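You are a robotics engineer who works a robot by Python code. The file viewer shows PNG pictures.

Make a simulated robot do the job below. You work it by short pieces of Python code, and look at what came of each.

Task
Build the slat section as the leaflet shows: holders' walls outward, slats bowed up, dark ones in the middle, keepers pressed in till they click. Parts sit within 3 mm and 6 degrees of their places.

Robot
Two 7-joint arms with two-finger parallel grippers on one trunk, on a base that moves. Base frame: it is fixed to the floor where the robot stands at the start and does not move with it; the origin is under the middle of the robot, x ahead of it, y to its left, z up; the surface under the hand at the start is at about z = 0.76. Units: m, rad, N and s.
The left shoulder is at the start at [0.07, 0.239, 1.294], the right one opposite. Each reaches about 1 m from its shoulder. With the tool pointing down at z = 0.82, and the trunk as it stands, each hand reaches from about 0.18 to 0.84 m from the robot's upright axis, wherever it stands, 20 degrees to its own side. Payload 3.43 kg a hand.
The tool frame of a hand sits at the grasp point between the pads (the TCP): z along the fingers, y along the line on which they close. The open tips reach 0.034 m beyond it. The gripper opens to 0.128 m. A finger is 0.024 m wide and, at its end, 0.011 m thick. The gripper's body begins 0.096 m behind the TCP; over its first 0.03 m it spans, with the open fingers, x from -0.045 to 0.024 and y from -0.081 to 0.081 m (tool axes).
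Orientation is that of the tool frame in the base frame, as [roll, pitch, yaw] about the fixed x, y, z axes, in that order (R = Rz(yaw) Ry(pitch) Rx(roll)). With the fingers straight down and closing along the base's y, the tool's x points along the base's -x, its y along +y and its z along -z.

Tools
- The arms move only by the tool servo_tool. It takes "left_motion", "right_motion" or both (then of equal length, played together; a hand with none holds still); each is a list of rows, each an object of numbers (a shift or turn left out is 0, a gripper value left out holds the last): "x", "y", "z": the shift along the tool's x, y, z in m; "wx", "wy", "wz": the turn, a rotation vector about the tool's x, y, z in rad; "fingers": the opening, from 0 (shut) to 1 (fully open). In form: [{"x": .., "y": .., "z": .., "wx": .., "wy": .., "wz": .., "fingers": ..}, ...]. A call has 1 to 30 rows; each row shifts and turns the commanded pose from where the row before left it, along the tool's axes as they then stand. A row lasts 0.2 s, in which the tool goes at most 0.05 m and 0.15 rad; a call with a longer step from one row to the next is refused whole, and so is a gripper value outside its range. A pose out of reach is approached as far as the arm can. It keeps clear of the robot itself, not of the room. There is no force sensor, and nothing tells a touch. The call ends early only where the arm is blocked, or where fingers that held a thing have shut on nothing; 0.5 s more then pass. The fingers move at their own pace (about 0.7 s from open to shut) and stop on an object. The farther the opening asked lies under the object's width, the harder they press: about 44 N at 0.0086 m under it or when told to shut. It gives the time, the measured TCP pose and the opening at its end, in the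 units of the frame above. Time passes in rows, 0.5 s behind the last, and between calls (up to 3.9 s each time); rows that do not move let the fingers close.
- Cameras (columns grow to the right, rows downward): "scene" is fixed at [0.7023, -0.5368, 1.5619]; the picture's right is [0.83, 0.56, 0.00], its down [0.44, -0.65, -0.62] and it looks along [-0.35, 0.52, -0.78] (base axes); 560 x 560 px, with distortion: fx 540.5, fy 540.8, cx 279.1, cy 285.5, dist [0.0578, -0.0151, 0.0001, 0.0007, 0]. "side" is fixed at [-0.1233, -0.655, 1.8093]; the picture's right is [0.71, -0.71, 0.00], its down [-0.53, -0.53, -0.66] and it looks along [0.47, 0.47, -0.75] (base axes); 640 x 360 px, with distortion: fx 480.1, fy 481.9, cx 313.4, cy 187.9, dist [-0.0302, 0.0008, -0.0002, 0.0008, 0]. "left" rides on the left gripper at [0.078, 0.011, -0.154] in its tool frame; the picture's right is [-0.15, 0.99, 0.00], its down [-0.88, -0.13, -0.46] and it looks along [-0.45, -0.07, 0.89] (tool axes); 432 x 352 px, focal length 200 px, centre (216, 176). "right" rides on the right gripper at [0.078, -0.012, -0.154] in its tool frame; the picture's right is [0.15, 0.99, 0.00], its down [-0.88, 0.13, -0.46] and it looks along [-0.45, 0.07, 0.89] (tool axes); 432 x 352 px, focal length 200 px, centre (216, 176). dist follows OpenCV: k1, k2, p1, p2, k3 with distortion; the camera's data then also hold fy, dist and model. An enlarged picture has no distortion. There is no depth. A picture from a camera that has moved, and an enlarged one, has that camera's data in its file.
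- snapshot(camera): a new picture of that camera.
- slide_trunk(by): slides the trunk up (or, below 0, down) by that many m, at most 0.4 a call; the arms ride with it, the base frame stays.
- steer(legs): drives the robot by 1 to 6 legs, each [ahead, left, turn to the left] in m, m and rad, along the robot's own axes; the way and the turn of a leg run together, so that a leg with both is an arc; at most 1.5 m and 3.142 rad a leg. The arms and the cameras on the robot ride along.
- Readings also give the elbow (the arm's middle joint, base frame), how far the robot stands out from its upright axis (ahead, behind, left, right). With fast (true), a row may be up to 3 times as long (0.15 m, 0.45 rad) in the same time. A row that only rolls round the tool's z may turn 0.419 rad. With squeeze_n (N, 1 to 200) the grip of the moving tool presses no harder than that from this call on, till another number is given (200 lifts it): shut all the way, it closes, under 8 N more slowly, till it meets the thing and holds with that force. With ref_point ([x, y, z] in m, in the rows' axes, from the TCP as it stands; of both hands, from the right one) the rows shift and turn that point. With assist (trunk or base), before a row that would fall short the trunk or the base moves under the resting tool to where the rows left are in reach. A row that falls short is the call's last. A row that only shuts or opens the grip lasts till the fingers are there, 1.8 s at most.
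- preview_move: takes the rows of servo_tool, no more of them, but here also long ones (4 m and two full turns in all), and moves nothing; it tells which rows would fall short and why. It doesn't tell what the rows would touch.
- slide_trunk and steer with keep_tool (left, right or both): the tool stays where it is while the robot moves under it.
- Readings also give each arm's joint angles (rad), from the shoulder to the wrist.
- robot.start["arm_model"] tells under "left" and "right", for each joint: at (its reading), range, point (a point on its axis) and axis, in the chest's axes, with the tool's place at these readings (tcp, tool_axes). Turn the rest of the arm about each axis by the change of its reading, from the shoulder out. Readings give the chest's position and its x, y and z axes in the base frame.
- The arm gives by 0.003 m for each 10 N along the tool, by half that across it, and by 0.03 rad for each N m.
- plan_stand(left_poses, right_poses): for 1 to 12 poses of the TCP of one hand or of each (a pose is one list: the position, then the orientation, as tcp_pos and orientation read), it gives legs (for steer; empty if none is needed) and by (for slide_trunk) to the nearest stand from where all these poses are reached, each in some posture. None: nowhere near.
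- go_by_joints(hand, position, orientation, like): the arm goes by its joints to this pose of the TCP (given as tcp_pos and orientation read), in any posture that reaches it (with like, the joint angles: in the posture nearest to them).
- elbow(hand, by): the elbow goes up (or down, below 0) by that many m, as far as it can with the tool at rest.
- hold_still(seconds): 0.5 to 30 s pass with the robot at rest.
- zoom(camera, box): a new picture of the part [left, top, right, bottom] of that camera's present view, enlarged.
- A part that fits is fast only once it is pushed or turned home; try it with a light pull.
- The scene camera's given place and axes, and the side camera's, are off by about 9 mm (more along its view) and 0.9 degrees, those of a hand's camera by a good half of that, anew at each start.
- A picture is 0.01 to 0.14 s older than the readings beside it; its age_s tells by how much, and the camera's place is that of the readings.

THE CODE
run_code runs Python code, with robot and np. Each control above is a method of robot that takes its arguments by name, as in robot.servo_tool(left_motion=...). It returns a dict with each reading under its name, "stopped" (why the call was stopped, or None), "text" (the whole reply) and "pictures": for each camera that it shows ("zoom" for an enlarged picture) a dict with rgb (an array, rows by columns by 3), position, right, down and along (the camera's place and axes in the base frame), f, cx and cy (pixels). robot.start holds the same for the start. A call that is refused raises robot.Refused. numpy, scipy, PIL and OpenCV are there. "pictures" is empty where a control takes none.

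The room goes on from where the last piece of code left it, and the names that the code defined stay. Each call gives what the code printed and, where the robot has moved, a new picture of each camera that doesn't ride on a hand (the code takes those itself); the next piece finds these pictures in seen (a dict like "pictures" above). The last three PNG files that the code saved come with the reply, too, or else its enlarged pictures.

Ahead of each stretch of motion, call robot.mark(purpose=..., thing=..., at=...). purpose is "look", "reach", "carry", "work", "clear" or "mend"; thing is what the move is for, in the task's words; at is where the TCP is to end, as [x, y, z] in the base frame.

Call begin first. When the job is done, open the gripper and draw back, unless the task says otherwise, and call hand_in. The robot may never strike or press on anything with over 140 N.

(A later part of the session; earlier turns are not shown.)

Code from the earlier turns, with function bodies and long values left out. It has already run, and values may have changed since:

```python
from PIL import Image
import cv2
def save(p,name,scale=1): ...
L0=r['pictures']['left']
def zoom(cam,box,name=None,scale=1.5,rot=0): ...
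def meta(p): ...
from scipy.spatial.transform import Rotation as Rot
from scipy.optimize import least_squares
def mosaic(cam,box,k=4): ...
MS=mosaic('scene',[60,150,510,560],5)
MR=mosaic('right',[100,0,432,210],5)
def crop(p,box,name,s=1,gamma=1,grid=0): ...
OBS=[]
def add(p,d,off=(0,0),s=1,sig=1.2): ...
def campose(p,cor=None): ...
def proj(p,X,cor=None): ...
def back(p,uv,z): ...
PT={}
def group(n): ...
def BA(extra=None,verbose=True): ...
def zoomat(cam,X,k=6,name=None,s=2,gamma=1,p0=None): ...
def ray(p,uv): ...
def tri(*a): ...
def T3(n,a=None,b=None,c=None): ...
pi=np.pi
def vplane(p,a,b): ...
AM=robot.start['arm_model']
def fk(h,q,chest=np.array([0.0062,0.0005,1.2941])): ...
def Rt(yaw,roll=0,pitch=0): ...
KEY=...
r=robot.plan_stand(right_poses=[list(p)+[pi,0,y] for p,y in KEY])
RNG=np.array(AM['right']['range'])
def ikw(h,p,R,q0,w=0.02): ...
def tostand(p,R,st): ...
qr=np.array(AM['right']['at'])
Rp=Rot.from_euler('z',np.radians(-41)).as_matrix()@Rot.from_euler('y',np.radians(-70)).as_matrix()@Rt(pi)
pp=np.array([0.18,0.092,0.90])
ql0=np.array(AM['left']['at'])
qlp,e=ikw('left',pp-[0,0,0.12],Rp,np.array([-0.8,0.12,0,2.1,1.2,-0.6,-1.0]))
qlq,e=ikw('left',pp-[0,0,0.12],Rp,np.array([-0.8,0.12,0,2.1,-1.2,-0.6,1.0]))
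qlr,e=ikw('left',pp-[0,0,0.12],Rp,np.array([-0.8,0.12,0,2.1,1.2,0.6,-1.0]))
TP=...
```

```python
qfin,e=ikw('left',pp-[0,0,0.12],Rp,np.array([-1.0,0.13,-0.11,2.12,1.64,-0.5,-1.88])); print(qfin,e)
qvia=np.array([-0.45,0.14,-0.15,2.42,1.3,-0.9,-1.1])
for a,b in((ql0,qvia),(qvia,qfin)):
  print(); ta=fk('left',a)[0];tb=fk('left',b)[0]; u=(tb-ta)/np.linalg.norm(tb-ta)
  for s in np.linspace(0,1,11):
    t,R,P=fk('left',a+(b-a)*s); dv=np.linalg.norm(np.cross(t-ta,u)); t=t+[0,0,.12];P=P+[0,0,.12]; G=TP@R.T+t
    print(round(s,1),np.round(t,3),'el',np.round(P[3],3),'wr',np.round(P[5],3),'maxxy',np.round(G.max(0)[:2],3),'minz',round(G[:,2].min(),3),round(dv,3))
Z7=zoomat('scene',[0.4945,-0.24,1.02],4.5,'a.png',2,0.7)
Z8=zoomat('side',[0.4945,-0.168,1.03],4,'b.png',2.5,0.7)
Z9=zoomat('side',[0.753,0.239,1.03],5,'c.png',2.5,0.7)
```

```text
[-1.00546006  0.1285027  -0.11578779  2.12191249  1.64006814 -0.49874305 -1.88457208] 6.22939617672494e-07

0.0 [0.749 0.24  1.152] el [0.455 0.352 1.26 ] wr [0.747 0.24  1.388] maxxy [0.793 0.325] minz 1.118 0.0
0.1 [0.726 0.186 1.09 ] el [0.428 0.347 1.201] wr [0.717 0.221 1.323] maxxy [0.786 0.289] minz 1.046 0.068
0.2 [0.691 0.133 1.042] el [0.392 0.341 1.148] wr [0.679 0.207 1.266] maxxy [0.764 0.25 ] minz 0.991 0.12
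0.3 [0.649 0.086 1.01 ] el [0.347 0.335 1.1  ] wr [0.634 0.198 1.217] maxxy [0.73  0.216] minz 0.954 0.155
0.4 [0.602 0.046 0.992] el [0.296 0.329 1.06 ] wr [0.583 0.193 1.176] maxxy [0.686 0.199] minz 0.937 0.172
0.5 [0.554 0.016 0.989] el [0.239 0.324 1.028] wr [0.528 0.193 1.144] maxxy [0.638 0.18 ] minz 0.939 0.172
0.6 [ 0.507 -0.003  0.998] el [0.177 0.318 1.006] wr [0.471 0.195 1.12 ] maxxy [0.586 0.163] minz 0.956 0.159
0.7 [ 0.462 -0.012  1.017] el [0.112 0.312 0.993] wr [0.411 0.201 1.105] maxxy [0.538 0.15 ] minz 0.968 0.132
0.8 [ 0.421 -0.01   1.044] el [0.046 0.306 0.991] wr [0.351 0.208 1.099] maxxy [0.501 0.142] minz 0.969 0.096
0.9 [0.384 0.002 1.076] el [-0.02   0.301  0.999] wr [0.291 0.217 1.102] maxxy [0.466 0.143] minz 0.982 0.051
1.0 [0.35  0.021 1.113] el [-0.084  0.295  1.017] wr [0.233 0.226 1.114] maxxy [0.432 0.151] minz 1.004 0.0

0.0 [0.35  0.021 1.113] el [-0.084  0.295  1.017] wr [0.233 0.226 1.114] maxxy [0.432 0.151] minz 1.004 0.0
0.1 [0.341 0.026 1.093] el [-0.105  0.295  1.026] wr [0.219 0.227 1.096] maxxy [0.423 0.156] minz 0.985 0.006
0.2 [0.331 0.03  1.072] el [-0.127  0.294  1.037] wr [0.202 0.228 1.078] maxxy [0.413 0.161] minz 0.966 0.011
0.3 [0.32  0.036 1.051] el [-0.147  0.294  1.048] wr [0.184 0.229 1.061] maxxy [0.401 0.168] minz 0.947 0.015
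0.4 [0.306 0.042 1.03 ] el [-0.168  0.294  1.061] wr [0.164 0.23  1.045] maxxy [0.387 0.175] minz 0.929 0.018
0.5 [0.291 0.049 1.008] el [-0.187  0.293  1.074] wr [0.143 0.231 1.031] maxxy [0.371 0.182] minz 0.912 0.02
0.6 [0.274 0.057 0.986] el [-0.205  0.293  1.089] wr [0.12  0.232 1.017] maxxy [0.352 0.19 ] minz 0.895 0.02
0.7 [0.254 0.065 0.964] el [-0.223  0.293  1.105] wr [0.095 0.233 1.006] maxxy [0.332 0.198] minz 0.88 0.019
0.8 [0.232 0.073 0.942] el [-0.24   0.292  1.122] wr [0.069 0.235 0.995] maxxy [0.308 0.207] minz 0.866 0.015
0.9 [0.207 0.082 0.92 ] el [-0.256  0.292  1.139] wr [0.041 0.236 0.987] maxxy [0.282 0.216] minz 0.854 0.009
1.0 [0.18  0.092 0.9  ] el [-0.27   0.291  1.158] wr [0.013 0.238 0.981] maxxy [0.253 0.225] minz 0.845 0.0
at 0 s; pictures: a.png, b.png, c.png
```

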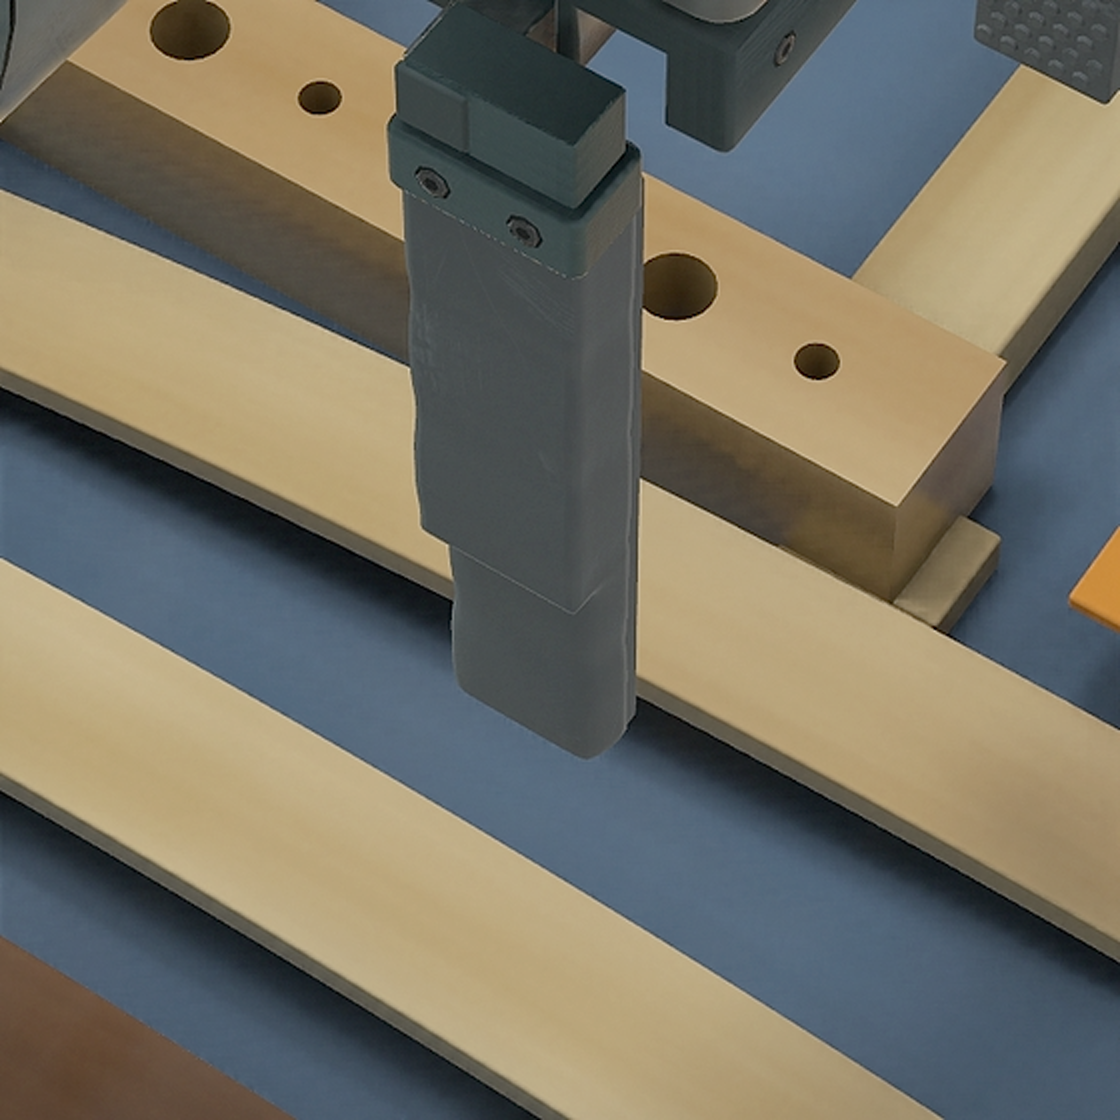

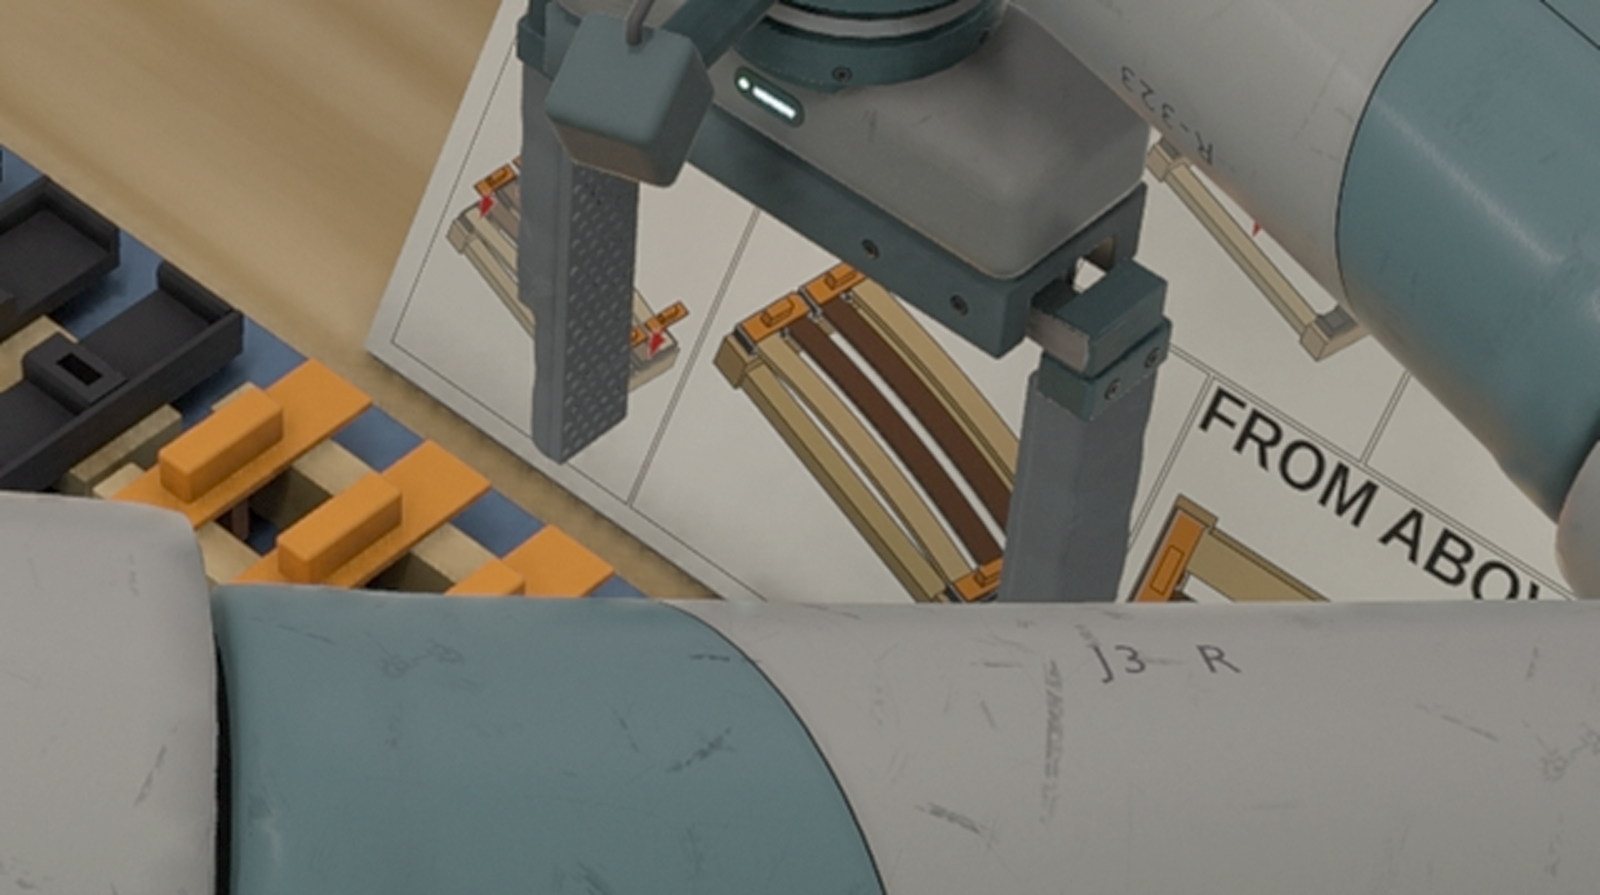

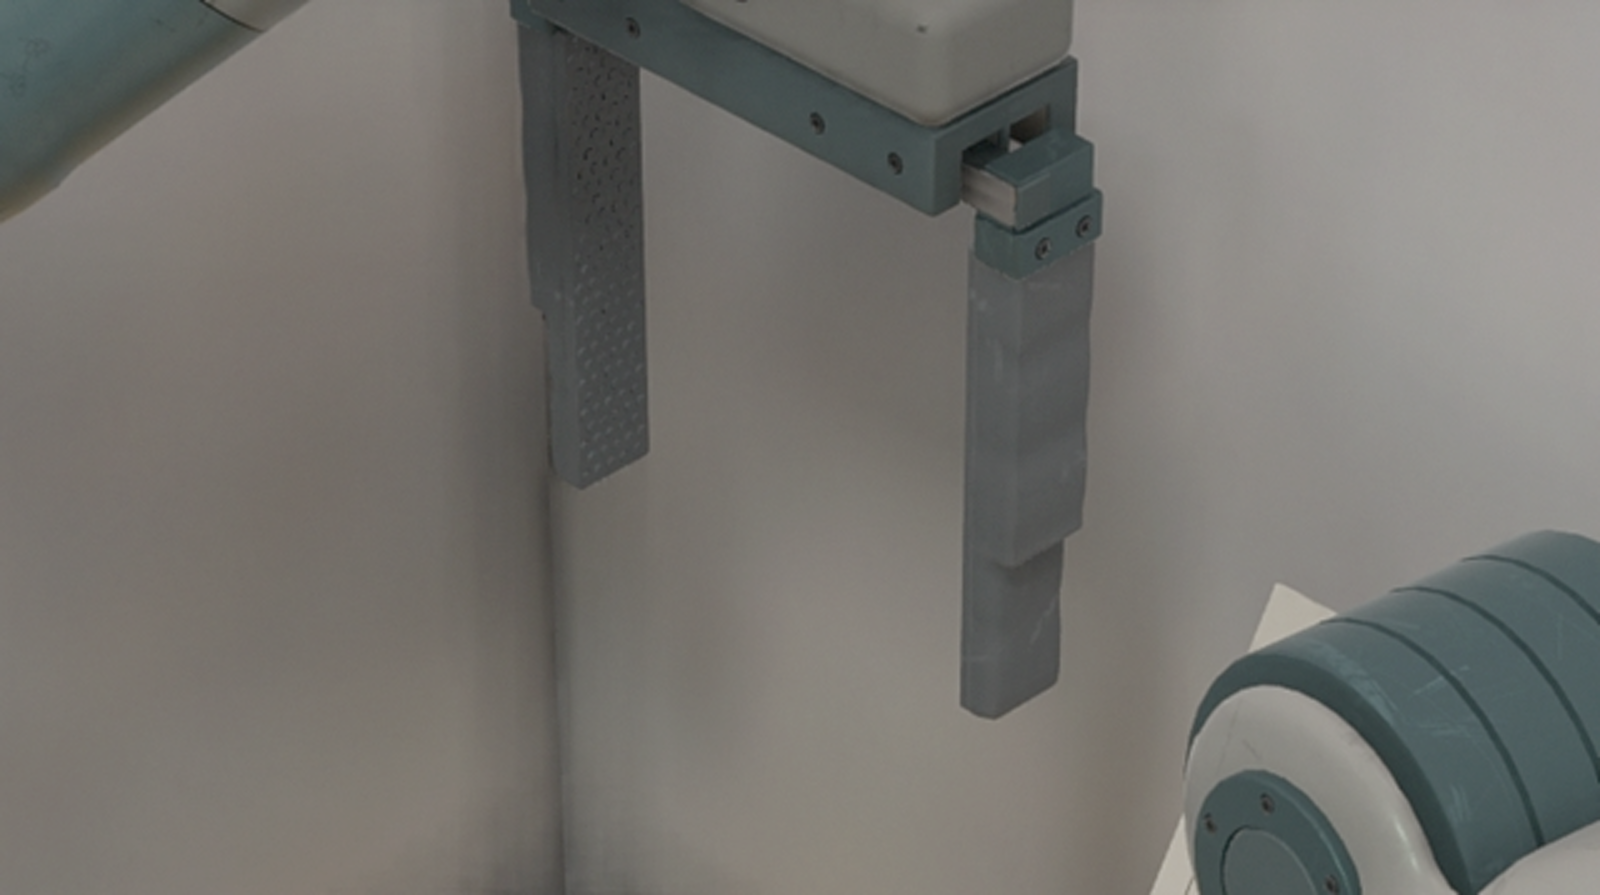

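```python
def pose(r,h='right'): return np.array(r[h+'_tcp_pos']),Rot.from_euler('xyz',r[h+'_orientation']).as_matrix()
KNOWN={}
def addtool(name,r,h,loc,sig=0.0007):
    t,R=pose(r,h); KNOWN[name]=(t+R@np.array(loc),sig); PT[name]=KNOWN[name][0].copy()
addtool('f0a',robot.start,'right',(0.012,0.0639,0.034));addtool('f0b',robot.start,'right',(-0.012,0.0639,0.034))
addtool('f0c',robot.start,'right',(0.012,-0.0639,0.034));addtool('f0d',robot.start,'right',(-0.012,-0.0639,0.034))
addtool('g0a',robot.start,'left',(0.012,0.0639,0.034),0.001);addtool('g0b',robot.start,'left',(-0.012,0.0639,0.034),0.001);addtool('g0c',robot.start,'left',(0.012,-0.0639,0.034),0.001)
for p,n,uv in [(Z8,'f0a',np.array((563,464))/2.5),(Z8,'f0b',np.array((627,417))/2.5),(MS,'f0a',(1330,636)),(MS,'f0b',(1403,671)),(MR,'f0a',(913,773)),(MR,'f0b',(880,877)),(MR,'f0c',(236,674)),(MR,'f0d',(241,790)),(Z7,'f0d',(317,357)),(Z9,'g0a',np.array((582,490))/2.5),(Z9,'g0b',np.array((649,453))/2.5),(L0,'g0a',(281,142.5)),(L0,'g0c',(146,164))]:
    print(n,p['cam'],np.round(proj(p,KNOWN[n][0])-uv,1)); OBS.append((p,n,uv[0],uv[1],1.5))
def extra(cor,P): return np.concatenate([(P[n]-X)/s for n,(X,s) in KNOWN.items() if n in P])
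BA(extra,False)
for n in KNOWN: print(n,np.round((PT[n]-KNOWN[n][0])*1000,1))
for n in ['A2','A5','B5','H1s','H4s','Mpm','K1mm']: print(n,np.round(PT[n]*1000,1))
qvia=np.array([-0.5,0.14,-0.1,2.4,0.5,-0.8,-0.4])
for a,b in((ql0,qvia),(qvia,qfin)):
  print(); ta=fk('left',a)[0];tb=fk('left',b)[0]; u=(tb-ta)/np.linalg.norm(tb-ta)
  for s in np.linspace(0,1,11):
    t,R,P=fk('left',a+(b-a)*s); dv=np.linalg.norm(np.cross(t-ta,u)); t=t+[0,0,.12];P=P+[0,0,.12]; G=TP@R.T+t
    print(round(s,1),np.round(t,3),'el',np.round(P[3],3),'wr',np.round(P[5],3),'max',np.round(G.max(0)[:2],3),'min',np.round(G.min(0),3),round(dv,3))
```

```text
f0a side [-4.   3.5]
f0b side [-2.5  2.6]
f0a scene [5.  5.5]
f0b scene [6.6 7.7]
f0a right [ 1.2 -6.6]
f0b right [-0.1 -4.8]
f0c right [34.6 -2.6]
f0d right [28.4 -3.4]
f0d scene [13.4 -2.5]
g0a side [2.1 7.2]
g0b side [3.4 6.9]
g0a left [-4.2  1.4]
g0c left [ 3.4 -1.2]
scene [-1.9  0.1  6.6  8.4 -1.4  5.6]
side [-7.6 -0.3 15.2  7.3 -0.5  0.1]
left [ 0.7 -4.4  7.1  4.6 -1.1 12.8]
right [ 0.8  3.4  8.5 -2.   0.4 -2.2]
scene rms 0.85 worst Mpp 2.6
right rms 0.88 worst Mpp 1.8
left rms 0.87 worst K1pp 1.4
side rms 0.74 worst Lf1 2.2
side rms 0.81 worst f0a 1.0
scene rms 2.06 worst f0d 2.1
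side rms 0.65 worst g0b 0.8
left rms 1.44 worst g0a 1.7
f0a [0.7 0.4 0.1]
f0b [-0.3  0.6  0.1]
f0c [ 0.3 -1.   0.3]
f0d [-0.3 -0.6 -0.3]
g0a [-0.2  0.4  0. ]
g0b [-0.4  0.4 -0.1]
g0c [-0.1 -0.5  0.2]
A2 [285.  -56.  808.3]
A5 [400.9 -55.8 808.3]
B5 [400.8 313.2 808.3]
H1s [548.1 148.9 799.2]
H4s [547.9 313.5 799.2]
Mpm [ 621.9 -355.4  766.8]
K1mm [497.8 -73.2 803.3]

0.0 [0.749 0.24  1.152] el [0.455 0.352 1.26 ] wr [0.747 0.24  1.388] max [0.793 0.325] min [0.638 0.155 1.118] 0.0
0.1 [0.736 0.201 1.086] el [0.427 0.347 1.2  ] wr [0.717 0.223 1.321] max [0.784 0.298] min [0.618 0.121 1.046] 0.061
0.2 [0.713 0.164 1.032] el [0.389 0.341 1.145] wr [0.679 0.211 1.261] max [0.763 0.272] min [0.59  0.086 0.987] 0.108
0.3 [0.683 0.132 0.99 ] el [0.343 0.335 1.096] wr [0.633 0.204 1.209] max [0.733 0.248] min [0.557 0.053 0.942] 0.141
0.4 [0.648 0.106 0.961] el [0.289 0.33  1.056] wr [0.581 0.201 1.166] max [0.695 0.229] min [0.519 0.028 0.912] 0.159
0.5 [0.611 0.089 0.943] el [0.229 0.324 1.024] wr [0.525 0.202 1.132] max [0.66  0.216] min [0.478 0.01  0.895] 0.163
0.6 [0.572 0.081 0.937] el [0.165 0.319 1.003] wr [0.466 0.206 1.107] max [0.626 0.21 ] min [0.435 0.002 0.892] 0.153
0.7 [0.532 0.082 0.941] el [0.098 0.313 0.992] wr [0.405 0.213 1.091] max [0.591 0.212] min [0.392 0.003 0.901] 0.131
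0.8 [0.492 0.093 0.954] el [0.03  0.308 0.992] wr [0.343 0.221 1.085] max [0.554 0.222] min [0.348 0.013 0.921] 0.097
0.9 [0.451 0.111 0.976] el [-0.038  0.302  1.004] wr [0.282 0.231 1.088] max [0.514 0.239] min [0.305 0.031 0.945] 0.053
1.0 [0.411 0.136 1.006] el [-0.103  0.297  1.026] wr [0.222 0.24  1.101] max [0.473 0.26 ] min [0.263 0.054 0.961] 0.0

0.0 [0.411 0.136 1.006] el [-0.103  0.297  1.026] wr [0.222 0.24  1.101] max [0.473 0.26 ] min [0.263 0.054 0.961] 0.0
0.1 [0.388 0.121 0.989] el [-0.123  0.296  1.035] wr [0.207 0.24  1.084] max [0.454 0.249] min [0.247 0.041 0.944] 0.011
0.2 [0.364 0.109 0.974] el [-0.142  0.296  1.045] wr [0.191 0.24  1.068] max [0.433 0.239] min [0.23  0.03  0.929] 0.019
0.3 [0.34  0.099 0.962] el [-0.16   0.295  1.056] wr [0.174 0.239 1.053] max [0.411 0.231] min [0.206 0.021 0.914] 0.024
0.4 [0.316 0.092 0.951] el [-0.178  0.295  1.068] wr [0.154 0.239 1.039] max [0.389 0.224] min [0.183 0.014 0.901] 0.027
0.5 [0.293 0.086 0.942] el [-0.195  0.294  1.081] wr [0.134 0.239 1.026] max [0.367 0.22 ] min [0.159 0.01  0.889] 0.028
0.6 [0.271 0.083 0.933] el [-0.212  0.294  1.095] wr [0.112 0.239 1.014] max [0.345 0.217] min [0.137 0.007 0.878] 0.026
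0.7 [0.248 0.083 0.925] el [-0.228  0.293  1.109] wr [0.089 0.238 1.003] max [0.323 0.216] min [0.114 0.006 0.868] 0.022
0.8 [0.226 0.084 0.917] el [-0.243  0.292  1.125] wr [0.065 0.238 0.994] max [0.301 0.217] min [0.092 0.007 0.859] 0.017
0.9 [0.203 0.087 0.909] el [-0.257  0.292  1.141] wr [0.039 0.238 0.987] max [0.277 0.22 ] min [0.069 0.01  0.851] 0.009
1.0 [0.18  0.092 0.9  ] el [-0.27   0.291  1.158] wr [0.013 0.238 0.981] max [0.253 0.225] min [0.046 0.014 0.845] 0.0
at 0 s; pictures: none, as the robot has not moved
```

```python
def show(r):
    print('stopped',r['stopped'],'| t',r['clock'],'| R',r['right_tcp_pos'],r['right_orientation'],r['right_grip_width'],'\n q',r['right_joint angles'],'el',r['right_elbow'],'chest',r['chest position'])
robot.mark(purpose='clear',thing='frame (room over it for the right arm)',at=[0.18,0.092,0.90])
r=robot.slide_trunk(by=0.12,keep_tool='right'); print(r['text'])
if not r['stopped']:
    t,R,_=fk('left',qvia); t=t+[0,0,0.12]
    r=robot.go_by_joints(hand='left',position=t.tolist(),orientation=Rot.from_matrix(R).as_euler('xyz').tolist(),like=qvia.tolist()); print(r['text'])
```

```text
clock: 2.3
left_tcp_pos: [0.7531, 0.24, 1.1433]
left_orientation: [3.14, 0.0, 3.141]
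left_grip_width: 0.1279
left_joint angles: [1.119, 0.309, -0.613, 1.159, 0.768, -2.021, 0.436]
left_elbow: [0.4558, 0.3545, 1.2587]
right_tcp_pos: [0.4954, -0.1681, 1.0173]
right_orientation: [3.14, -0.002, 3.142]
right_grip_width: 0.1277
right_joint angles: [1.162, 0.7, -1.504, 2.07, -1.941, 1.545, -1.777]
right_elbow: [0.3916, -0.4905, 1.2774]
trunk travel left (down, up): [-0.894, 0.046]
robot x, y, heading: [0.0026, -0.0008, 0.002]
stands out: [0.809, 0.299, 0.435, 0.561]
chest position: [0.006, -0.0007, 1.4133]
chest axes: [[1.0, 0.0, -0.0045], [0.0, 1.0, 0.0003], [0.0045, -0.0003, 1.0]]
clock: 5.3
left_tcp_pos: [0.666, 0.1611, 0.9579]
left_orientation: [3.106, 0.645, 2.56]
left_grip_width: 0.1279
left_joint angles: [0.368, 0.328, -0.386, 1.775, 0.503, -1.326, -0.099]
left_elbow: [0.2431, 0.3656, 1.0427]
right_tcp_pos: [0.4949, -0.1682, 1.0188]
right_orientation: [3.139, 0.0, 3.142]
right_grip_width: 0.1277
right_joint angles: [1.162, 0.7, -1.504, 2.065, -1.941, 1.543, -1.78]
right_elbow: [0.3907, -0.4902, 1.2756]
trunk travel left (down, up): [-0.894, 0.046]
robot x, y, heading: [0.0026, -0.0009, 0.002]
stands out: [0.731, 0.299, 0.441, 0.563]
chest position: [0.0059, -0.0017, 1.4145]
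chest axes: [[1.0, 0.0001, -0.0039], [0.0, 1.0, 0.0016], [0.0039, -0.0016, 1.0]]
stopped (left hand): the arm was blocked; the commanded pose is now the measured one
at 5 s; pictures: scene, side
```

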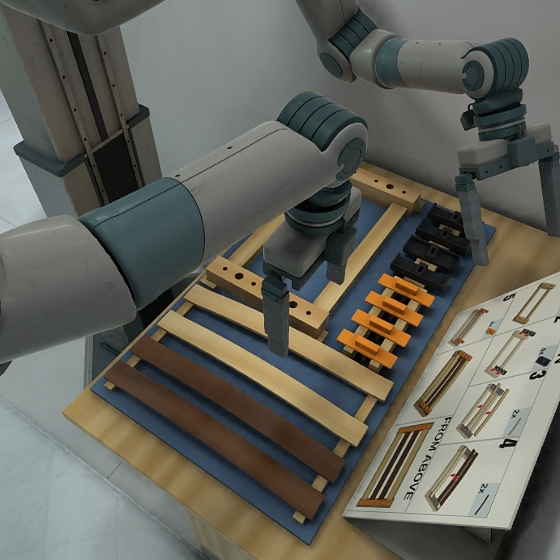

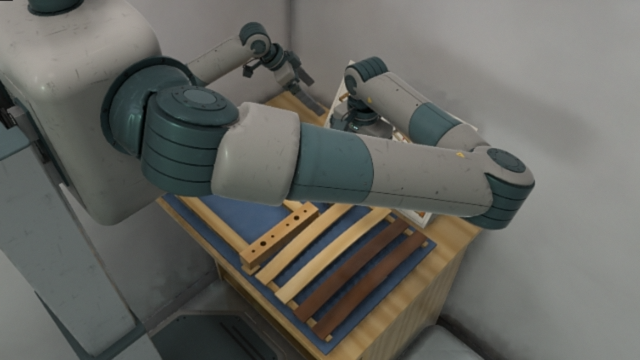

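```python
robot.mark(purpose='mend',thing='left elbow off the wall',at=[0.666,0.161,0.958])
r=robot.elbow(hand='left',by=-0.025); print(r['text'])
```

```text
clock: 6.5
left_tcp_pos: [0.6665, 0.1637, 0.9588]
left_orientation: [3.11, 0.642, 2.562]
left_grip_width: 0.1279
left_joint angles: [0.319, 0.162, -0.188, 1.773, 0.41, -1.426, -0.297]
left_elbow: [0.2328, 0.3023, 1.0208]
right_tcp_pos: [0.4937, -0.1676, 1.0176]
right_orientation: [3.14, 0.0, 3.142]
right_grip_width: 0.1277
right_joint angles: [1.162, 0.698, -1.504, 2.066, -1.941, 1.545, -1.78]
right_elbow: [0.3907, -0.4902, 1.2756]
trunk travel left (down, up): [-0.894, 0.046]
robot x, y, heading: [0.0026, -0.0008, 0.002]
stands out: [0.731, 0.299, 0.367, 0.561]
chest position: [0.0054, 0.0001, 1.4133]
chest axes: [[1.0, 0.0, -0.0037], [0.0, 1.0, 0.0002], [0.0037, -0.0002, 1.0]]
at 6 s; pictures: scene, side
```

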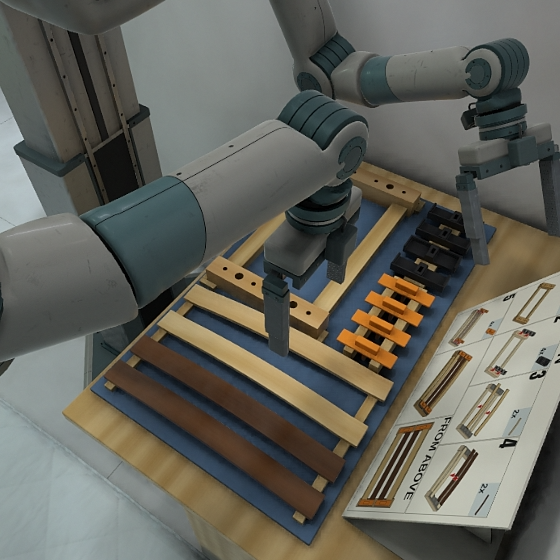

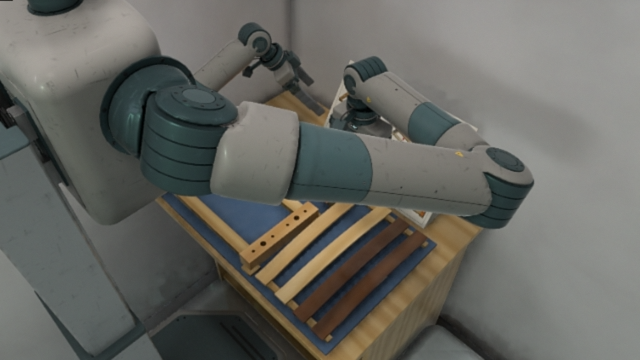

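```python
MS2=mosaic('scene',[90,240,400,540],5); MD2=mosaic('side',[180,190,450,360],5)
LAST=r
def mkrows(p0,R0,way,step=0.035,rstep=0.12,ease=True):
    # way: list of (pos,R,fingers or None[,step])
    rows=[];p,R=np.array(p0,float),R0
    for w in way:
        p1,R1,g=np.array(w[0],float),w[1],w[2]; st=w[3] if len(w)>3 else step
        rv=Rot.from_matrix(R.T@R1).as_rotvec()
        n=max(1,int(np.ceil(max(np.linalg.norm(p1-p)/st,np.linalg.norm(rv)/rstep)-1e-6)))
        Rc=R
        for i in range(n):
            d=Rc.T@(p1-p)/n; row=dict(x=float(d[0]),y=float(d[1]),z=float(d[2]),wx=float(rv[0]/n),wy=float(rv[1]/n),wz=float(rv[2]/n))
            if g is not None: row['fingers']=float(g)
            rows.append(row); Rc=Rc@Rot.from_rotvec(rv/n).as_matrix()
        p,R=p1,R1
    return rows
pl,Rl=pose(r,'left')
rvl=Rot.from_matrix(Rl.T@Rp).as_rotvec()
def lpose(s): return pl+(pp-pl)*s+np.array([0,0,0.02])*np.sin(pi*s),Rl@Rot.from_rotvec(rvl*s).as_matrix()
q=np.array(r['left_joint angles'])
for s in np.linspace(0,1,9):
    p_,R_=lpose(s); q,e=ikw('left',p_-[0,0,0.12],R_,q); print(round(s,2),np.round(q,2),round(e,3),np.round(fk('left',q)[2][3],3))
print(robot.preview_move(left_motion=mkrows(pl,Rl,[(*lpose(s),None) for s in (.25,.5,.75,1)]))['text'])
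```

```text
0.0 [ 0.32  0.16 -0.18  1.75  0.41 -1.42 -0.31] 0.0 [0.237 0.3   0.903]
0.12 [ 0.16  0.17 -0.17  1.95  0.42 -1.39 -0.3 ] 0.0 [0.172 0.307 0.883]
0.25 [-0.    0.17 -0.15  2.1   0.44 -1.32 -0.32] 0.0 [0.103 0.309 0.872]
0.38 [-0.18  0.16 -0.13  2.22  0.46 -1.22 -0.38] 0.0 [0.028 0.305 0.872]
0.5 [-0.37  0.14 -0.1   2.3   0.51 -1.08 -0.49] 0.0 [-0.052  0.295  0.886]
0.62 [-0.57  0.11 -0.08  2.33  0.61 -0.9  -0.67] 0.0 [-0.129  0.284  0.917]
0.75 [-0.75  0.1  -0.07  2.3   0.81 -0.72 -0.93] 0.0 [-0.194  0.28   0.958]
0.88 [-0.9   0.1  -0.08  2.23  1.15 -0.57 -1.34] 0.0 [-0.241  0.281  1.002]
1.0 [-1.01  0.03 -0.03  2.12  1.59 -0.62 -1.87] 0.0 [-0.275  0.25   1.039]
every row is in reach
at 6 s; pictures: scene, side, 146_zoom.png, 147_zoom.png, 148_zoom.png
```

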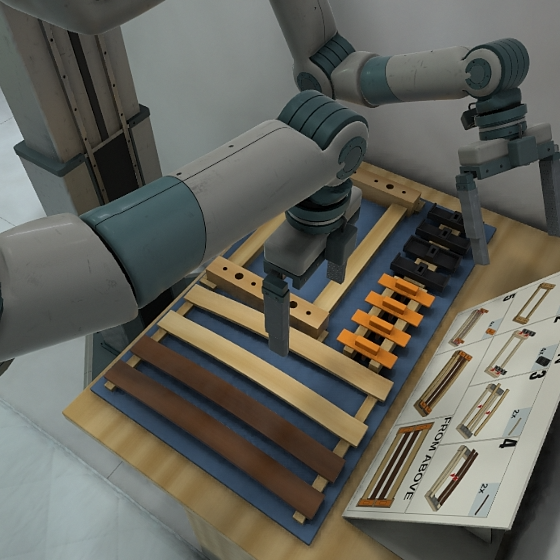

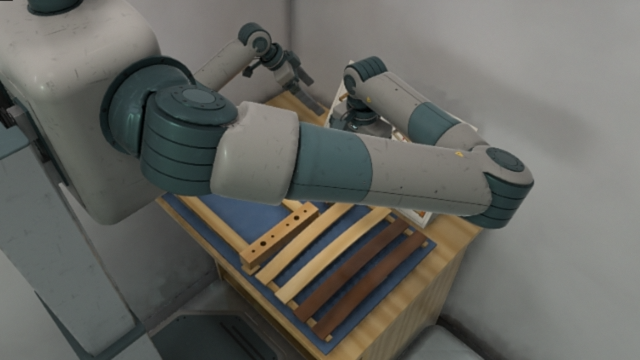

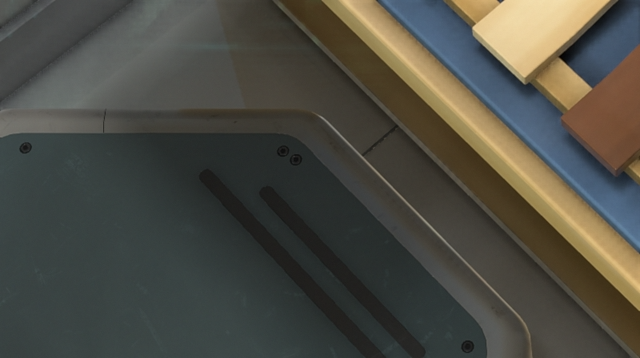

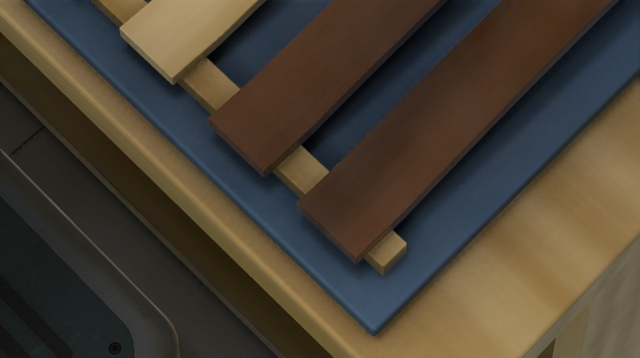

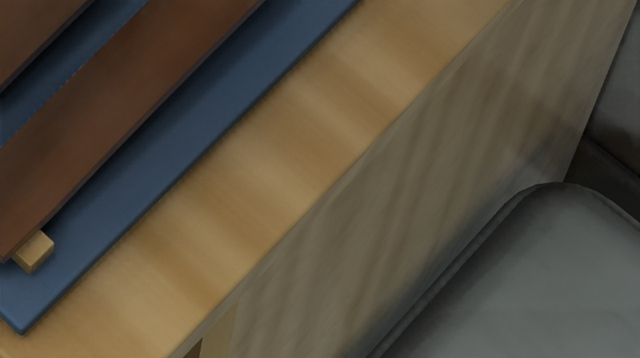

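```python
robot.mark(purpose='clear',thing='frame (room over it for the right arm)',at=[0.18,0.092,0.90])
r=robot.servo_tool(left_motion=mkrows(pl,Rl,[(*lpose(0.2),None)]))
for k in('stopped','clock','left_tcp_pos','left_joint angles','left_elbow','stands out','chest position'): print(k,r[k])
print(r['pictures'].keys())
```

```text
stopped None
clock 8.3
left_tcp_pos [0.5684, 0.1474, 0.9594]
left_joint angles [0.063, 0.176, -0.166, 2.065, 0.429, -1.358, -0.297]
left_elbow [0.1281, 0.309, 0.9934]
stands out [0.636, 0.299, 0.373, 0.561]
chest position [0.005, -0.0015, 1.4129]
dict_keys([])
at 8 s; pictures: scene, side
```

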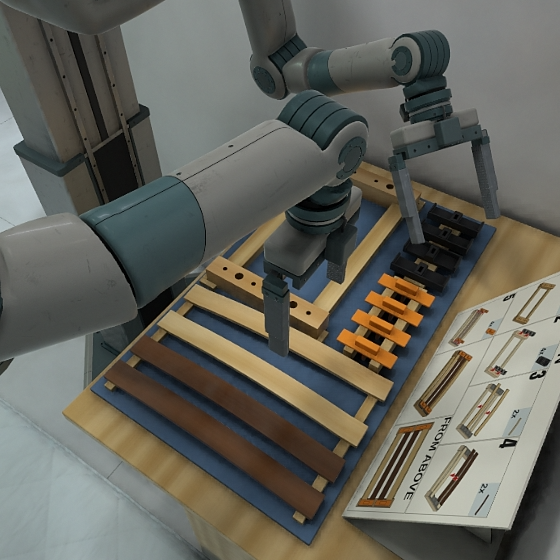

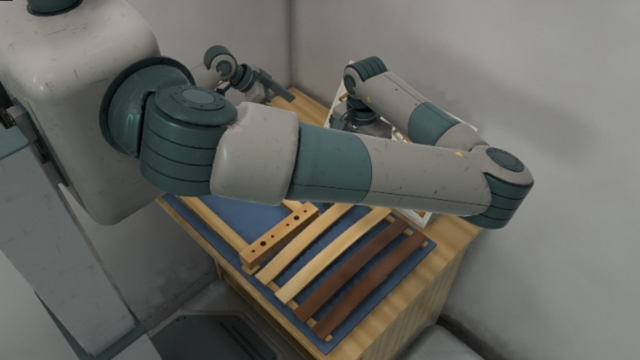

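```python
r=robot.servo_tool(left_motion=mkrows(*lpose(0.2),[(*lpose(s),0.15) for s in (0.4,0.6,0.8)]))
if not r['stopped'] and r['left_elbow'][1]<0.32:
    r=robot.servo_tool(left_motion=mkrows(*lpose(0.8),[(*lpose(1),0.15)]))
for k in('stopped','clock','left_tcp_pos','left_joint angles','left_elbow','stands out','chest position'): print(k,r[k])
p=robot.snapshot(camera='left')['pictures']['left']; Image.fromarray(p['rgb'][::-1,::-1]).resize((864,704),Image.LANCZOS).save('a.png')
```

```text
stopped stopped in row 9 (left hand): the arm was blocked; the commanded pose is now the measured one
clock 10.7
left_tcp_pos [0.2928, 0.1074, 0.9266]
left_joint angles [-0.735, 0.319, -0.251, 2.304, 0.592, -0.51, -0.609]
left_elbow [-0.1788, 0.3656, 1.0898]
stands out [0.542, 0.299, 0.438, 0.56]
chest position [0.0008, -0.0003, 1.4134]
at 11 s; pictures: scene, side, a.png
```

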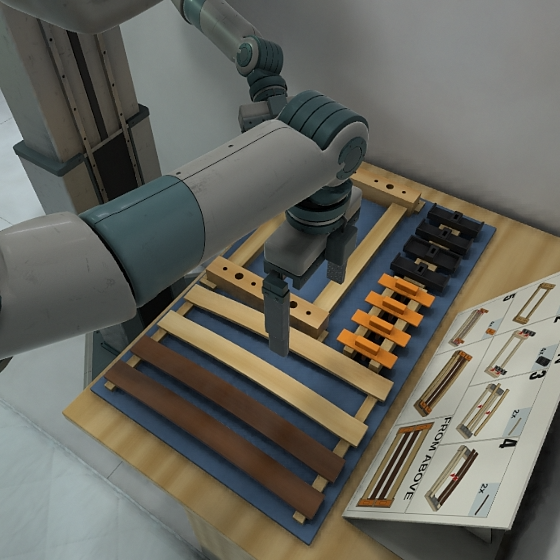

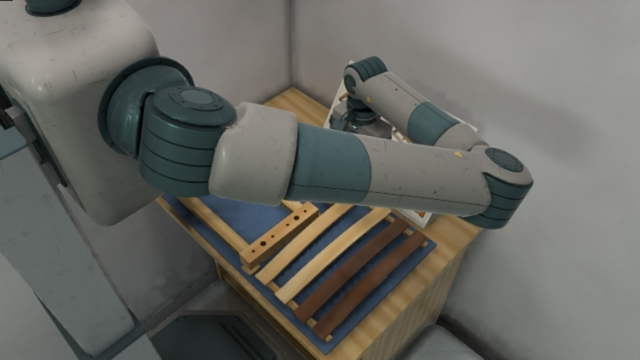

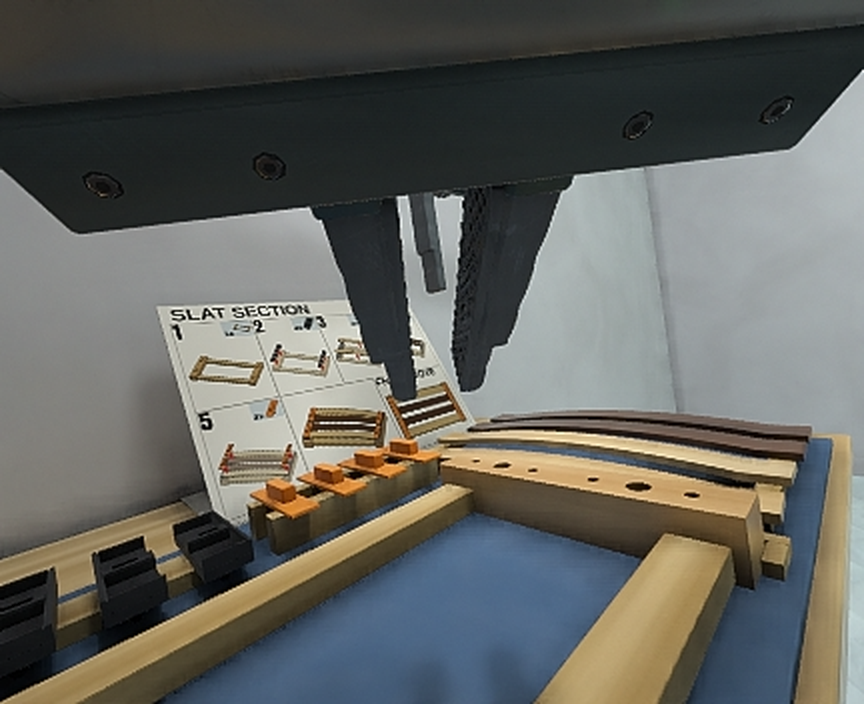

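```python
print(r['chest axes'])
RL1=r
p=zoom('left',[185,85,360,205]); Image.fromarray(p['rgb'][::-1,::-1]).resize((864,704),Image.LANCZOS).save('a.png')
ML2=mosaic('left',[20,10,432,205],5); Image.fromarray((255*(ML2['rgb'][::-1,::-1]/255.)**0.7).astype(np.uint8)).save('b.png')
```

```text
[[1.0, 0.0, -0.0018], [0.0, 1.0, 0.0001], [0.0018, -0.0001, 1.0]]
at 11 s; pictures: a.png
```

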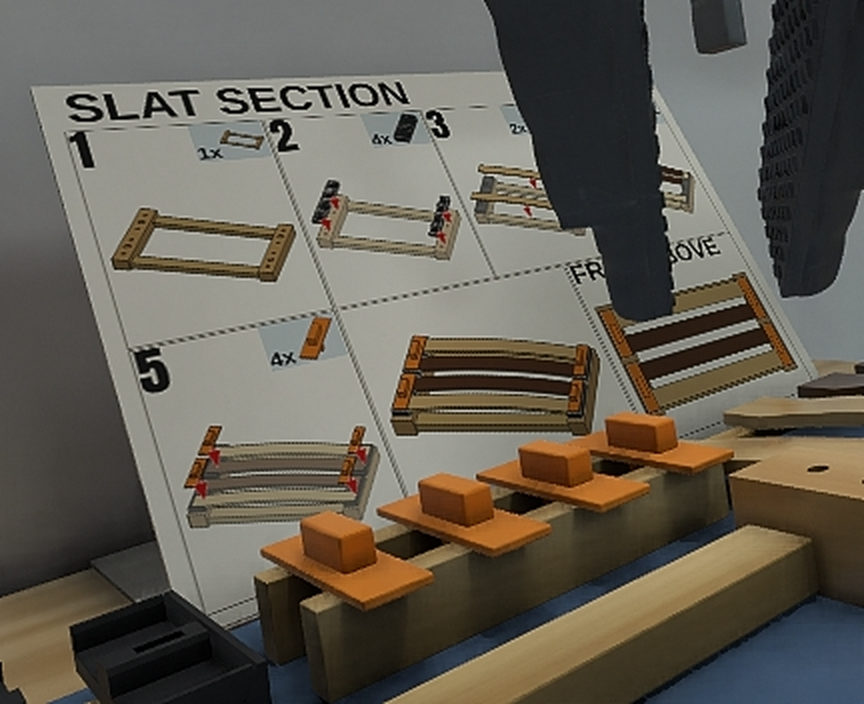

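```python
robot.mark(purpose='reach',thing='holder',at=[0.381,0.19,1.018])
r=robot.steer(legs=[[-0.10,0.03,0.70]]); print(r['text'])
p=robot.snapshot(camera='left')['pictures']['left']; Image.fromarray(p['rgb'][::-1,::-1]).resize((864,704),Image.LANCZOS).save('a.png')
p=robot.snapshot(camera='right')['pictures']['right']; save(p,'b.png',2)
```

```text
clock: 13.1
left_tcp_pos: [0.0566, 0.2637, 0.9273]
left_orientation: [-3.132, 1.087, -3.123]
left_grip_width: 0.02
left_joint angles: [-0.731, 0.323, -0.255, 2.3, 0.599, -0.503, -0.609]
left_elbow: [-0.4772, 0.1618, 1.0878]
right_tcp_pos: [0.3873, 0.1796, 1.0179]
right_orientation: [-3.141, -0.004, -2.453]
right_grip_width: 0.1277
right_joint angles: [1.162, 0.696, -1.504, 2.056, -1.939, 1.543, -1.787]
right_elbow: [0.5108, -0.137, 1.2763]
trunk travel left (down, up): [-0.894, 0.046]
robot x, y, heading: [-0.1034, -0.0071, 0.688]
stands out: [0.543, 0.299, 0.439, 0.561]
chest position: [-0.0997, -0.0046, 1.4131]
chest axes: [[0.7711, 0.6367, -0.0025], [-0.6367, 0.7711, 0.0006], [0.0023, 0.0011, 1.0]]
at 13 s; pictures: scene, side, a.png, b.png
```

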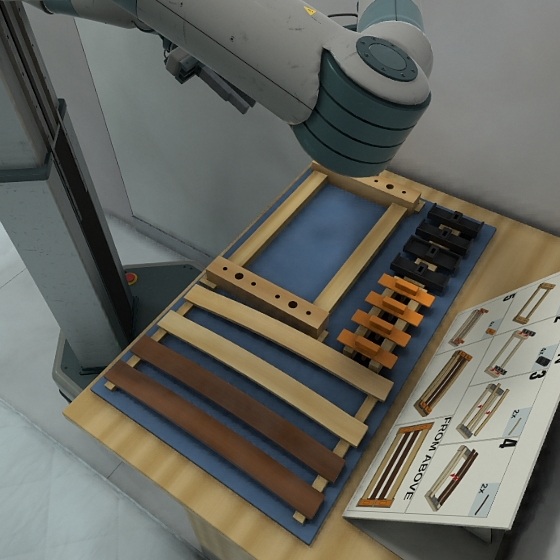

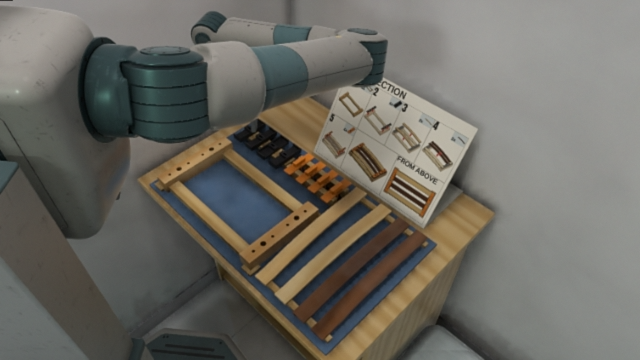

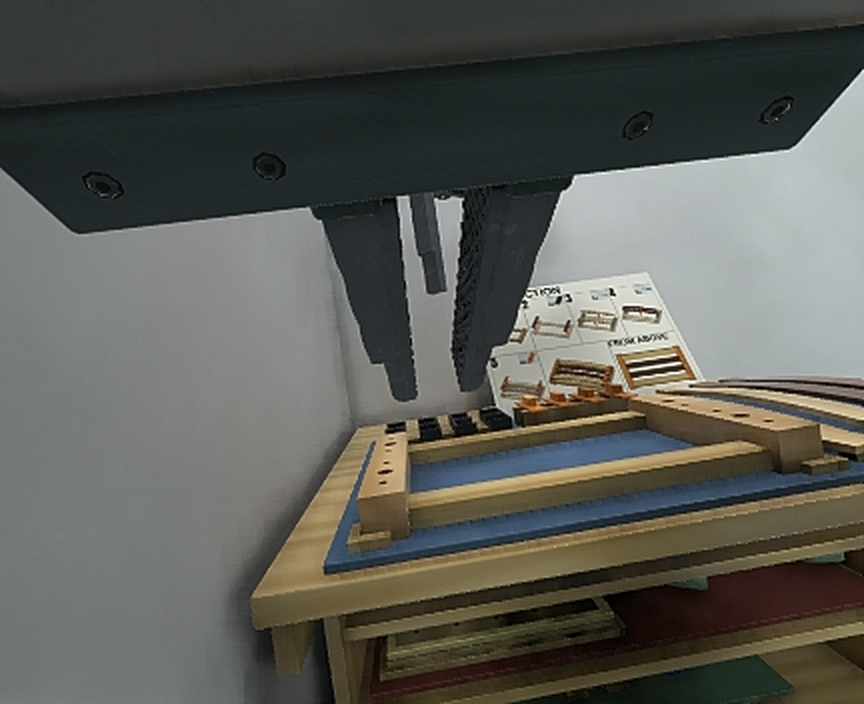

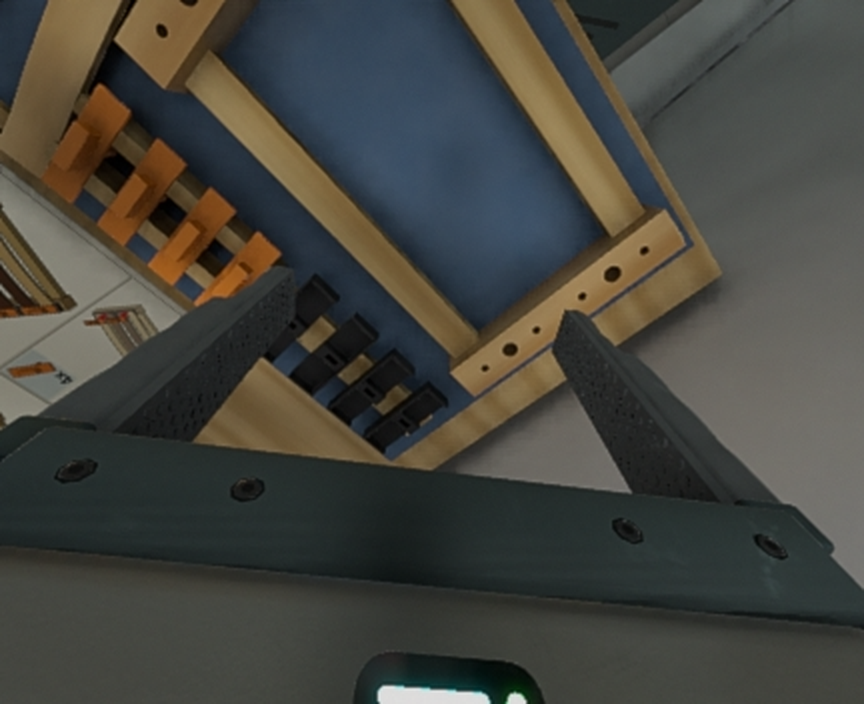

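```python
R1=r
MR3=mosaic('right',[0,0,370,235],5); MD3=mosaic('side',[140,110,450,345],5); MS3=mosaic('scene',[190,155,500,380],5); ML3=mosaic('left',[0,60,275,165],6)
crop(MR3,[0,0,1850,1175],'a.png',1,0.7); crop(MD3,[0,0,1550,1175],'b.png',1,0.7); crop(ML3,[0,0,1650,630],'c.png',1,0.7)
```

```text
at 13 s; pictures: a.png, b.png, c.png
```

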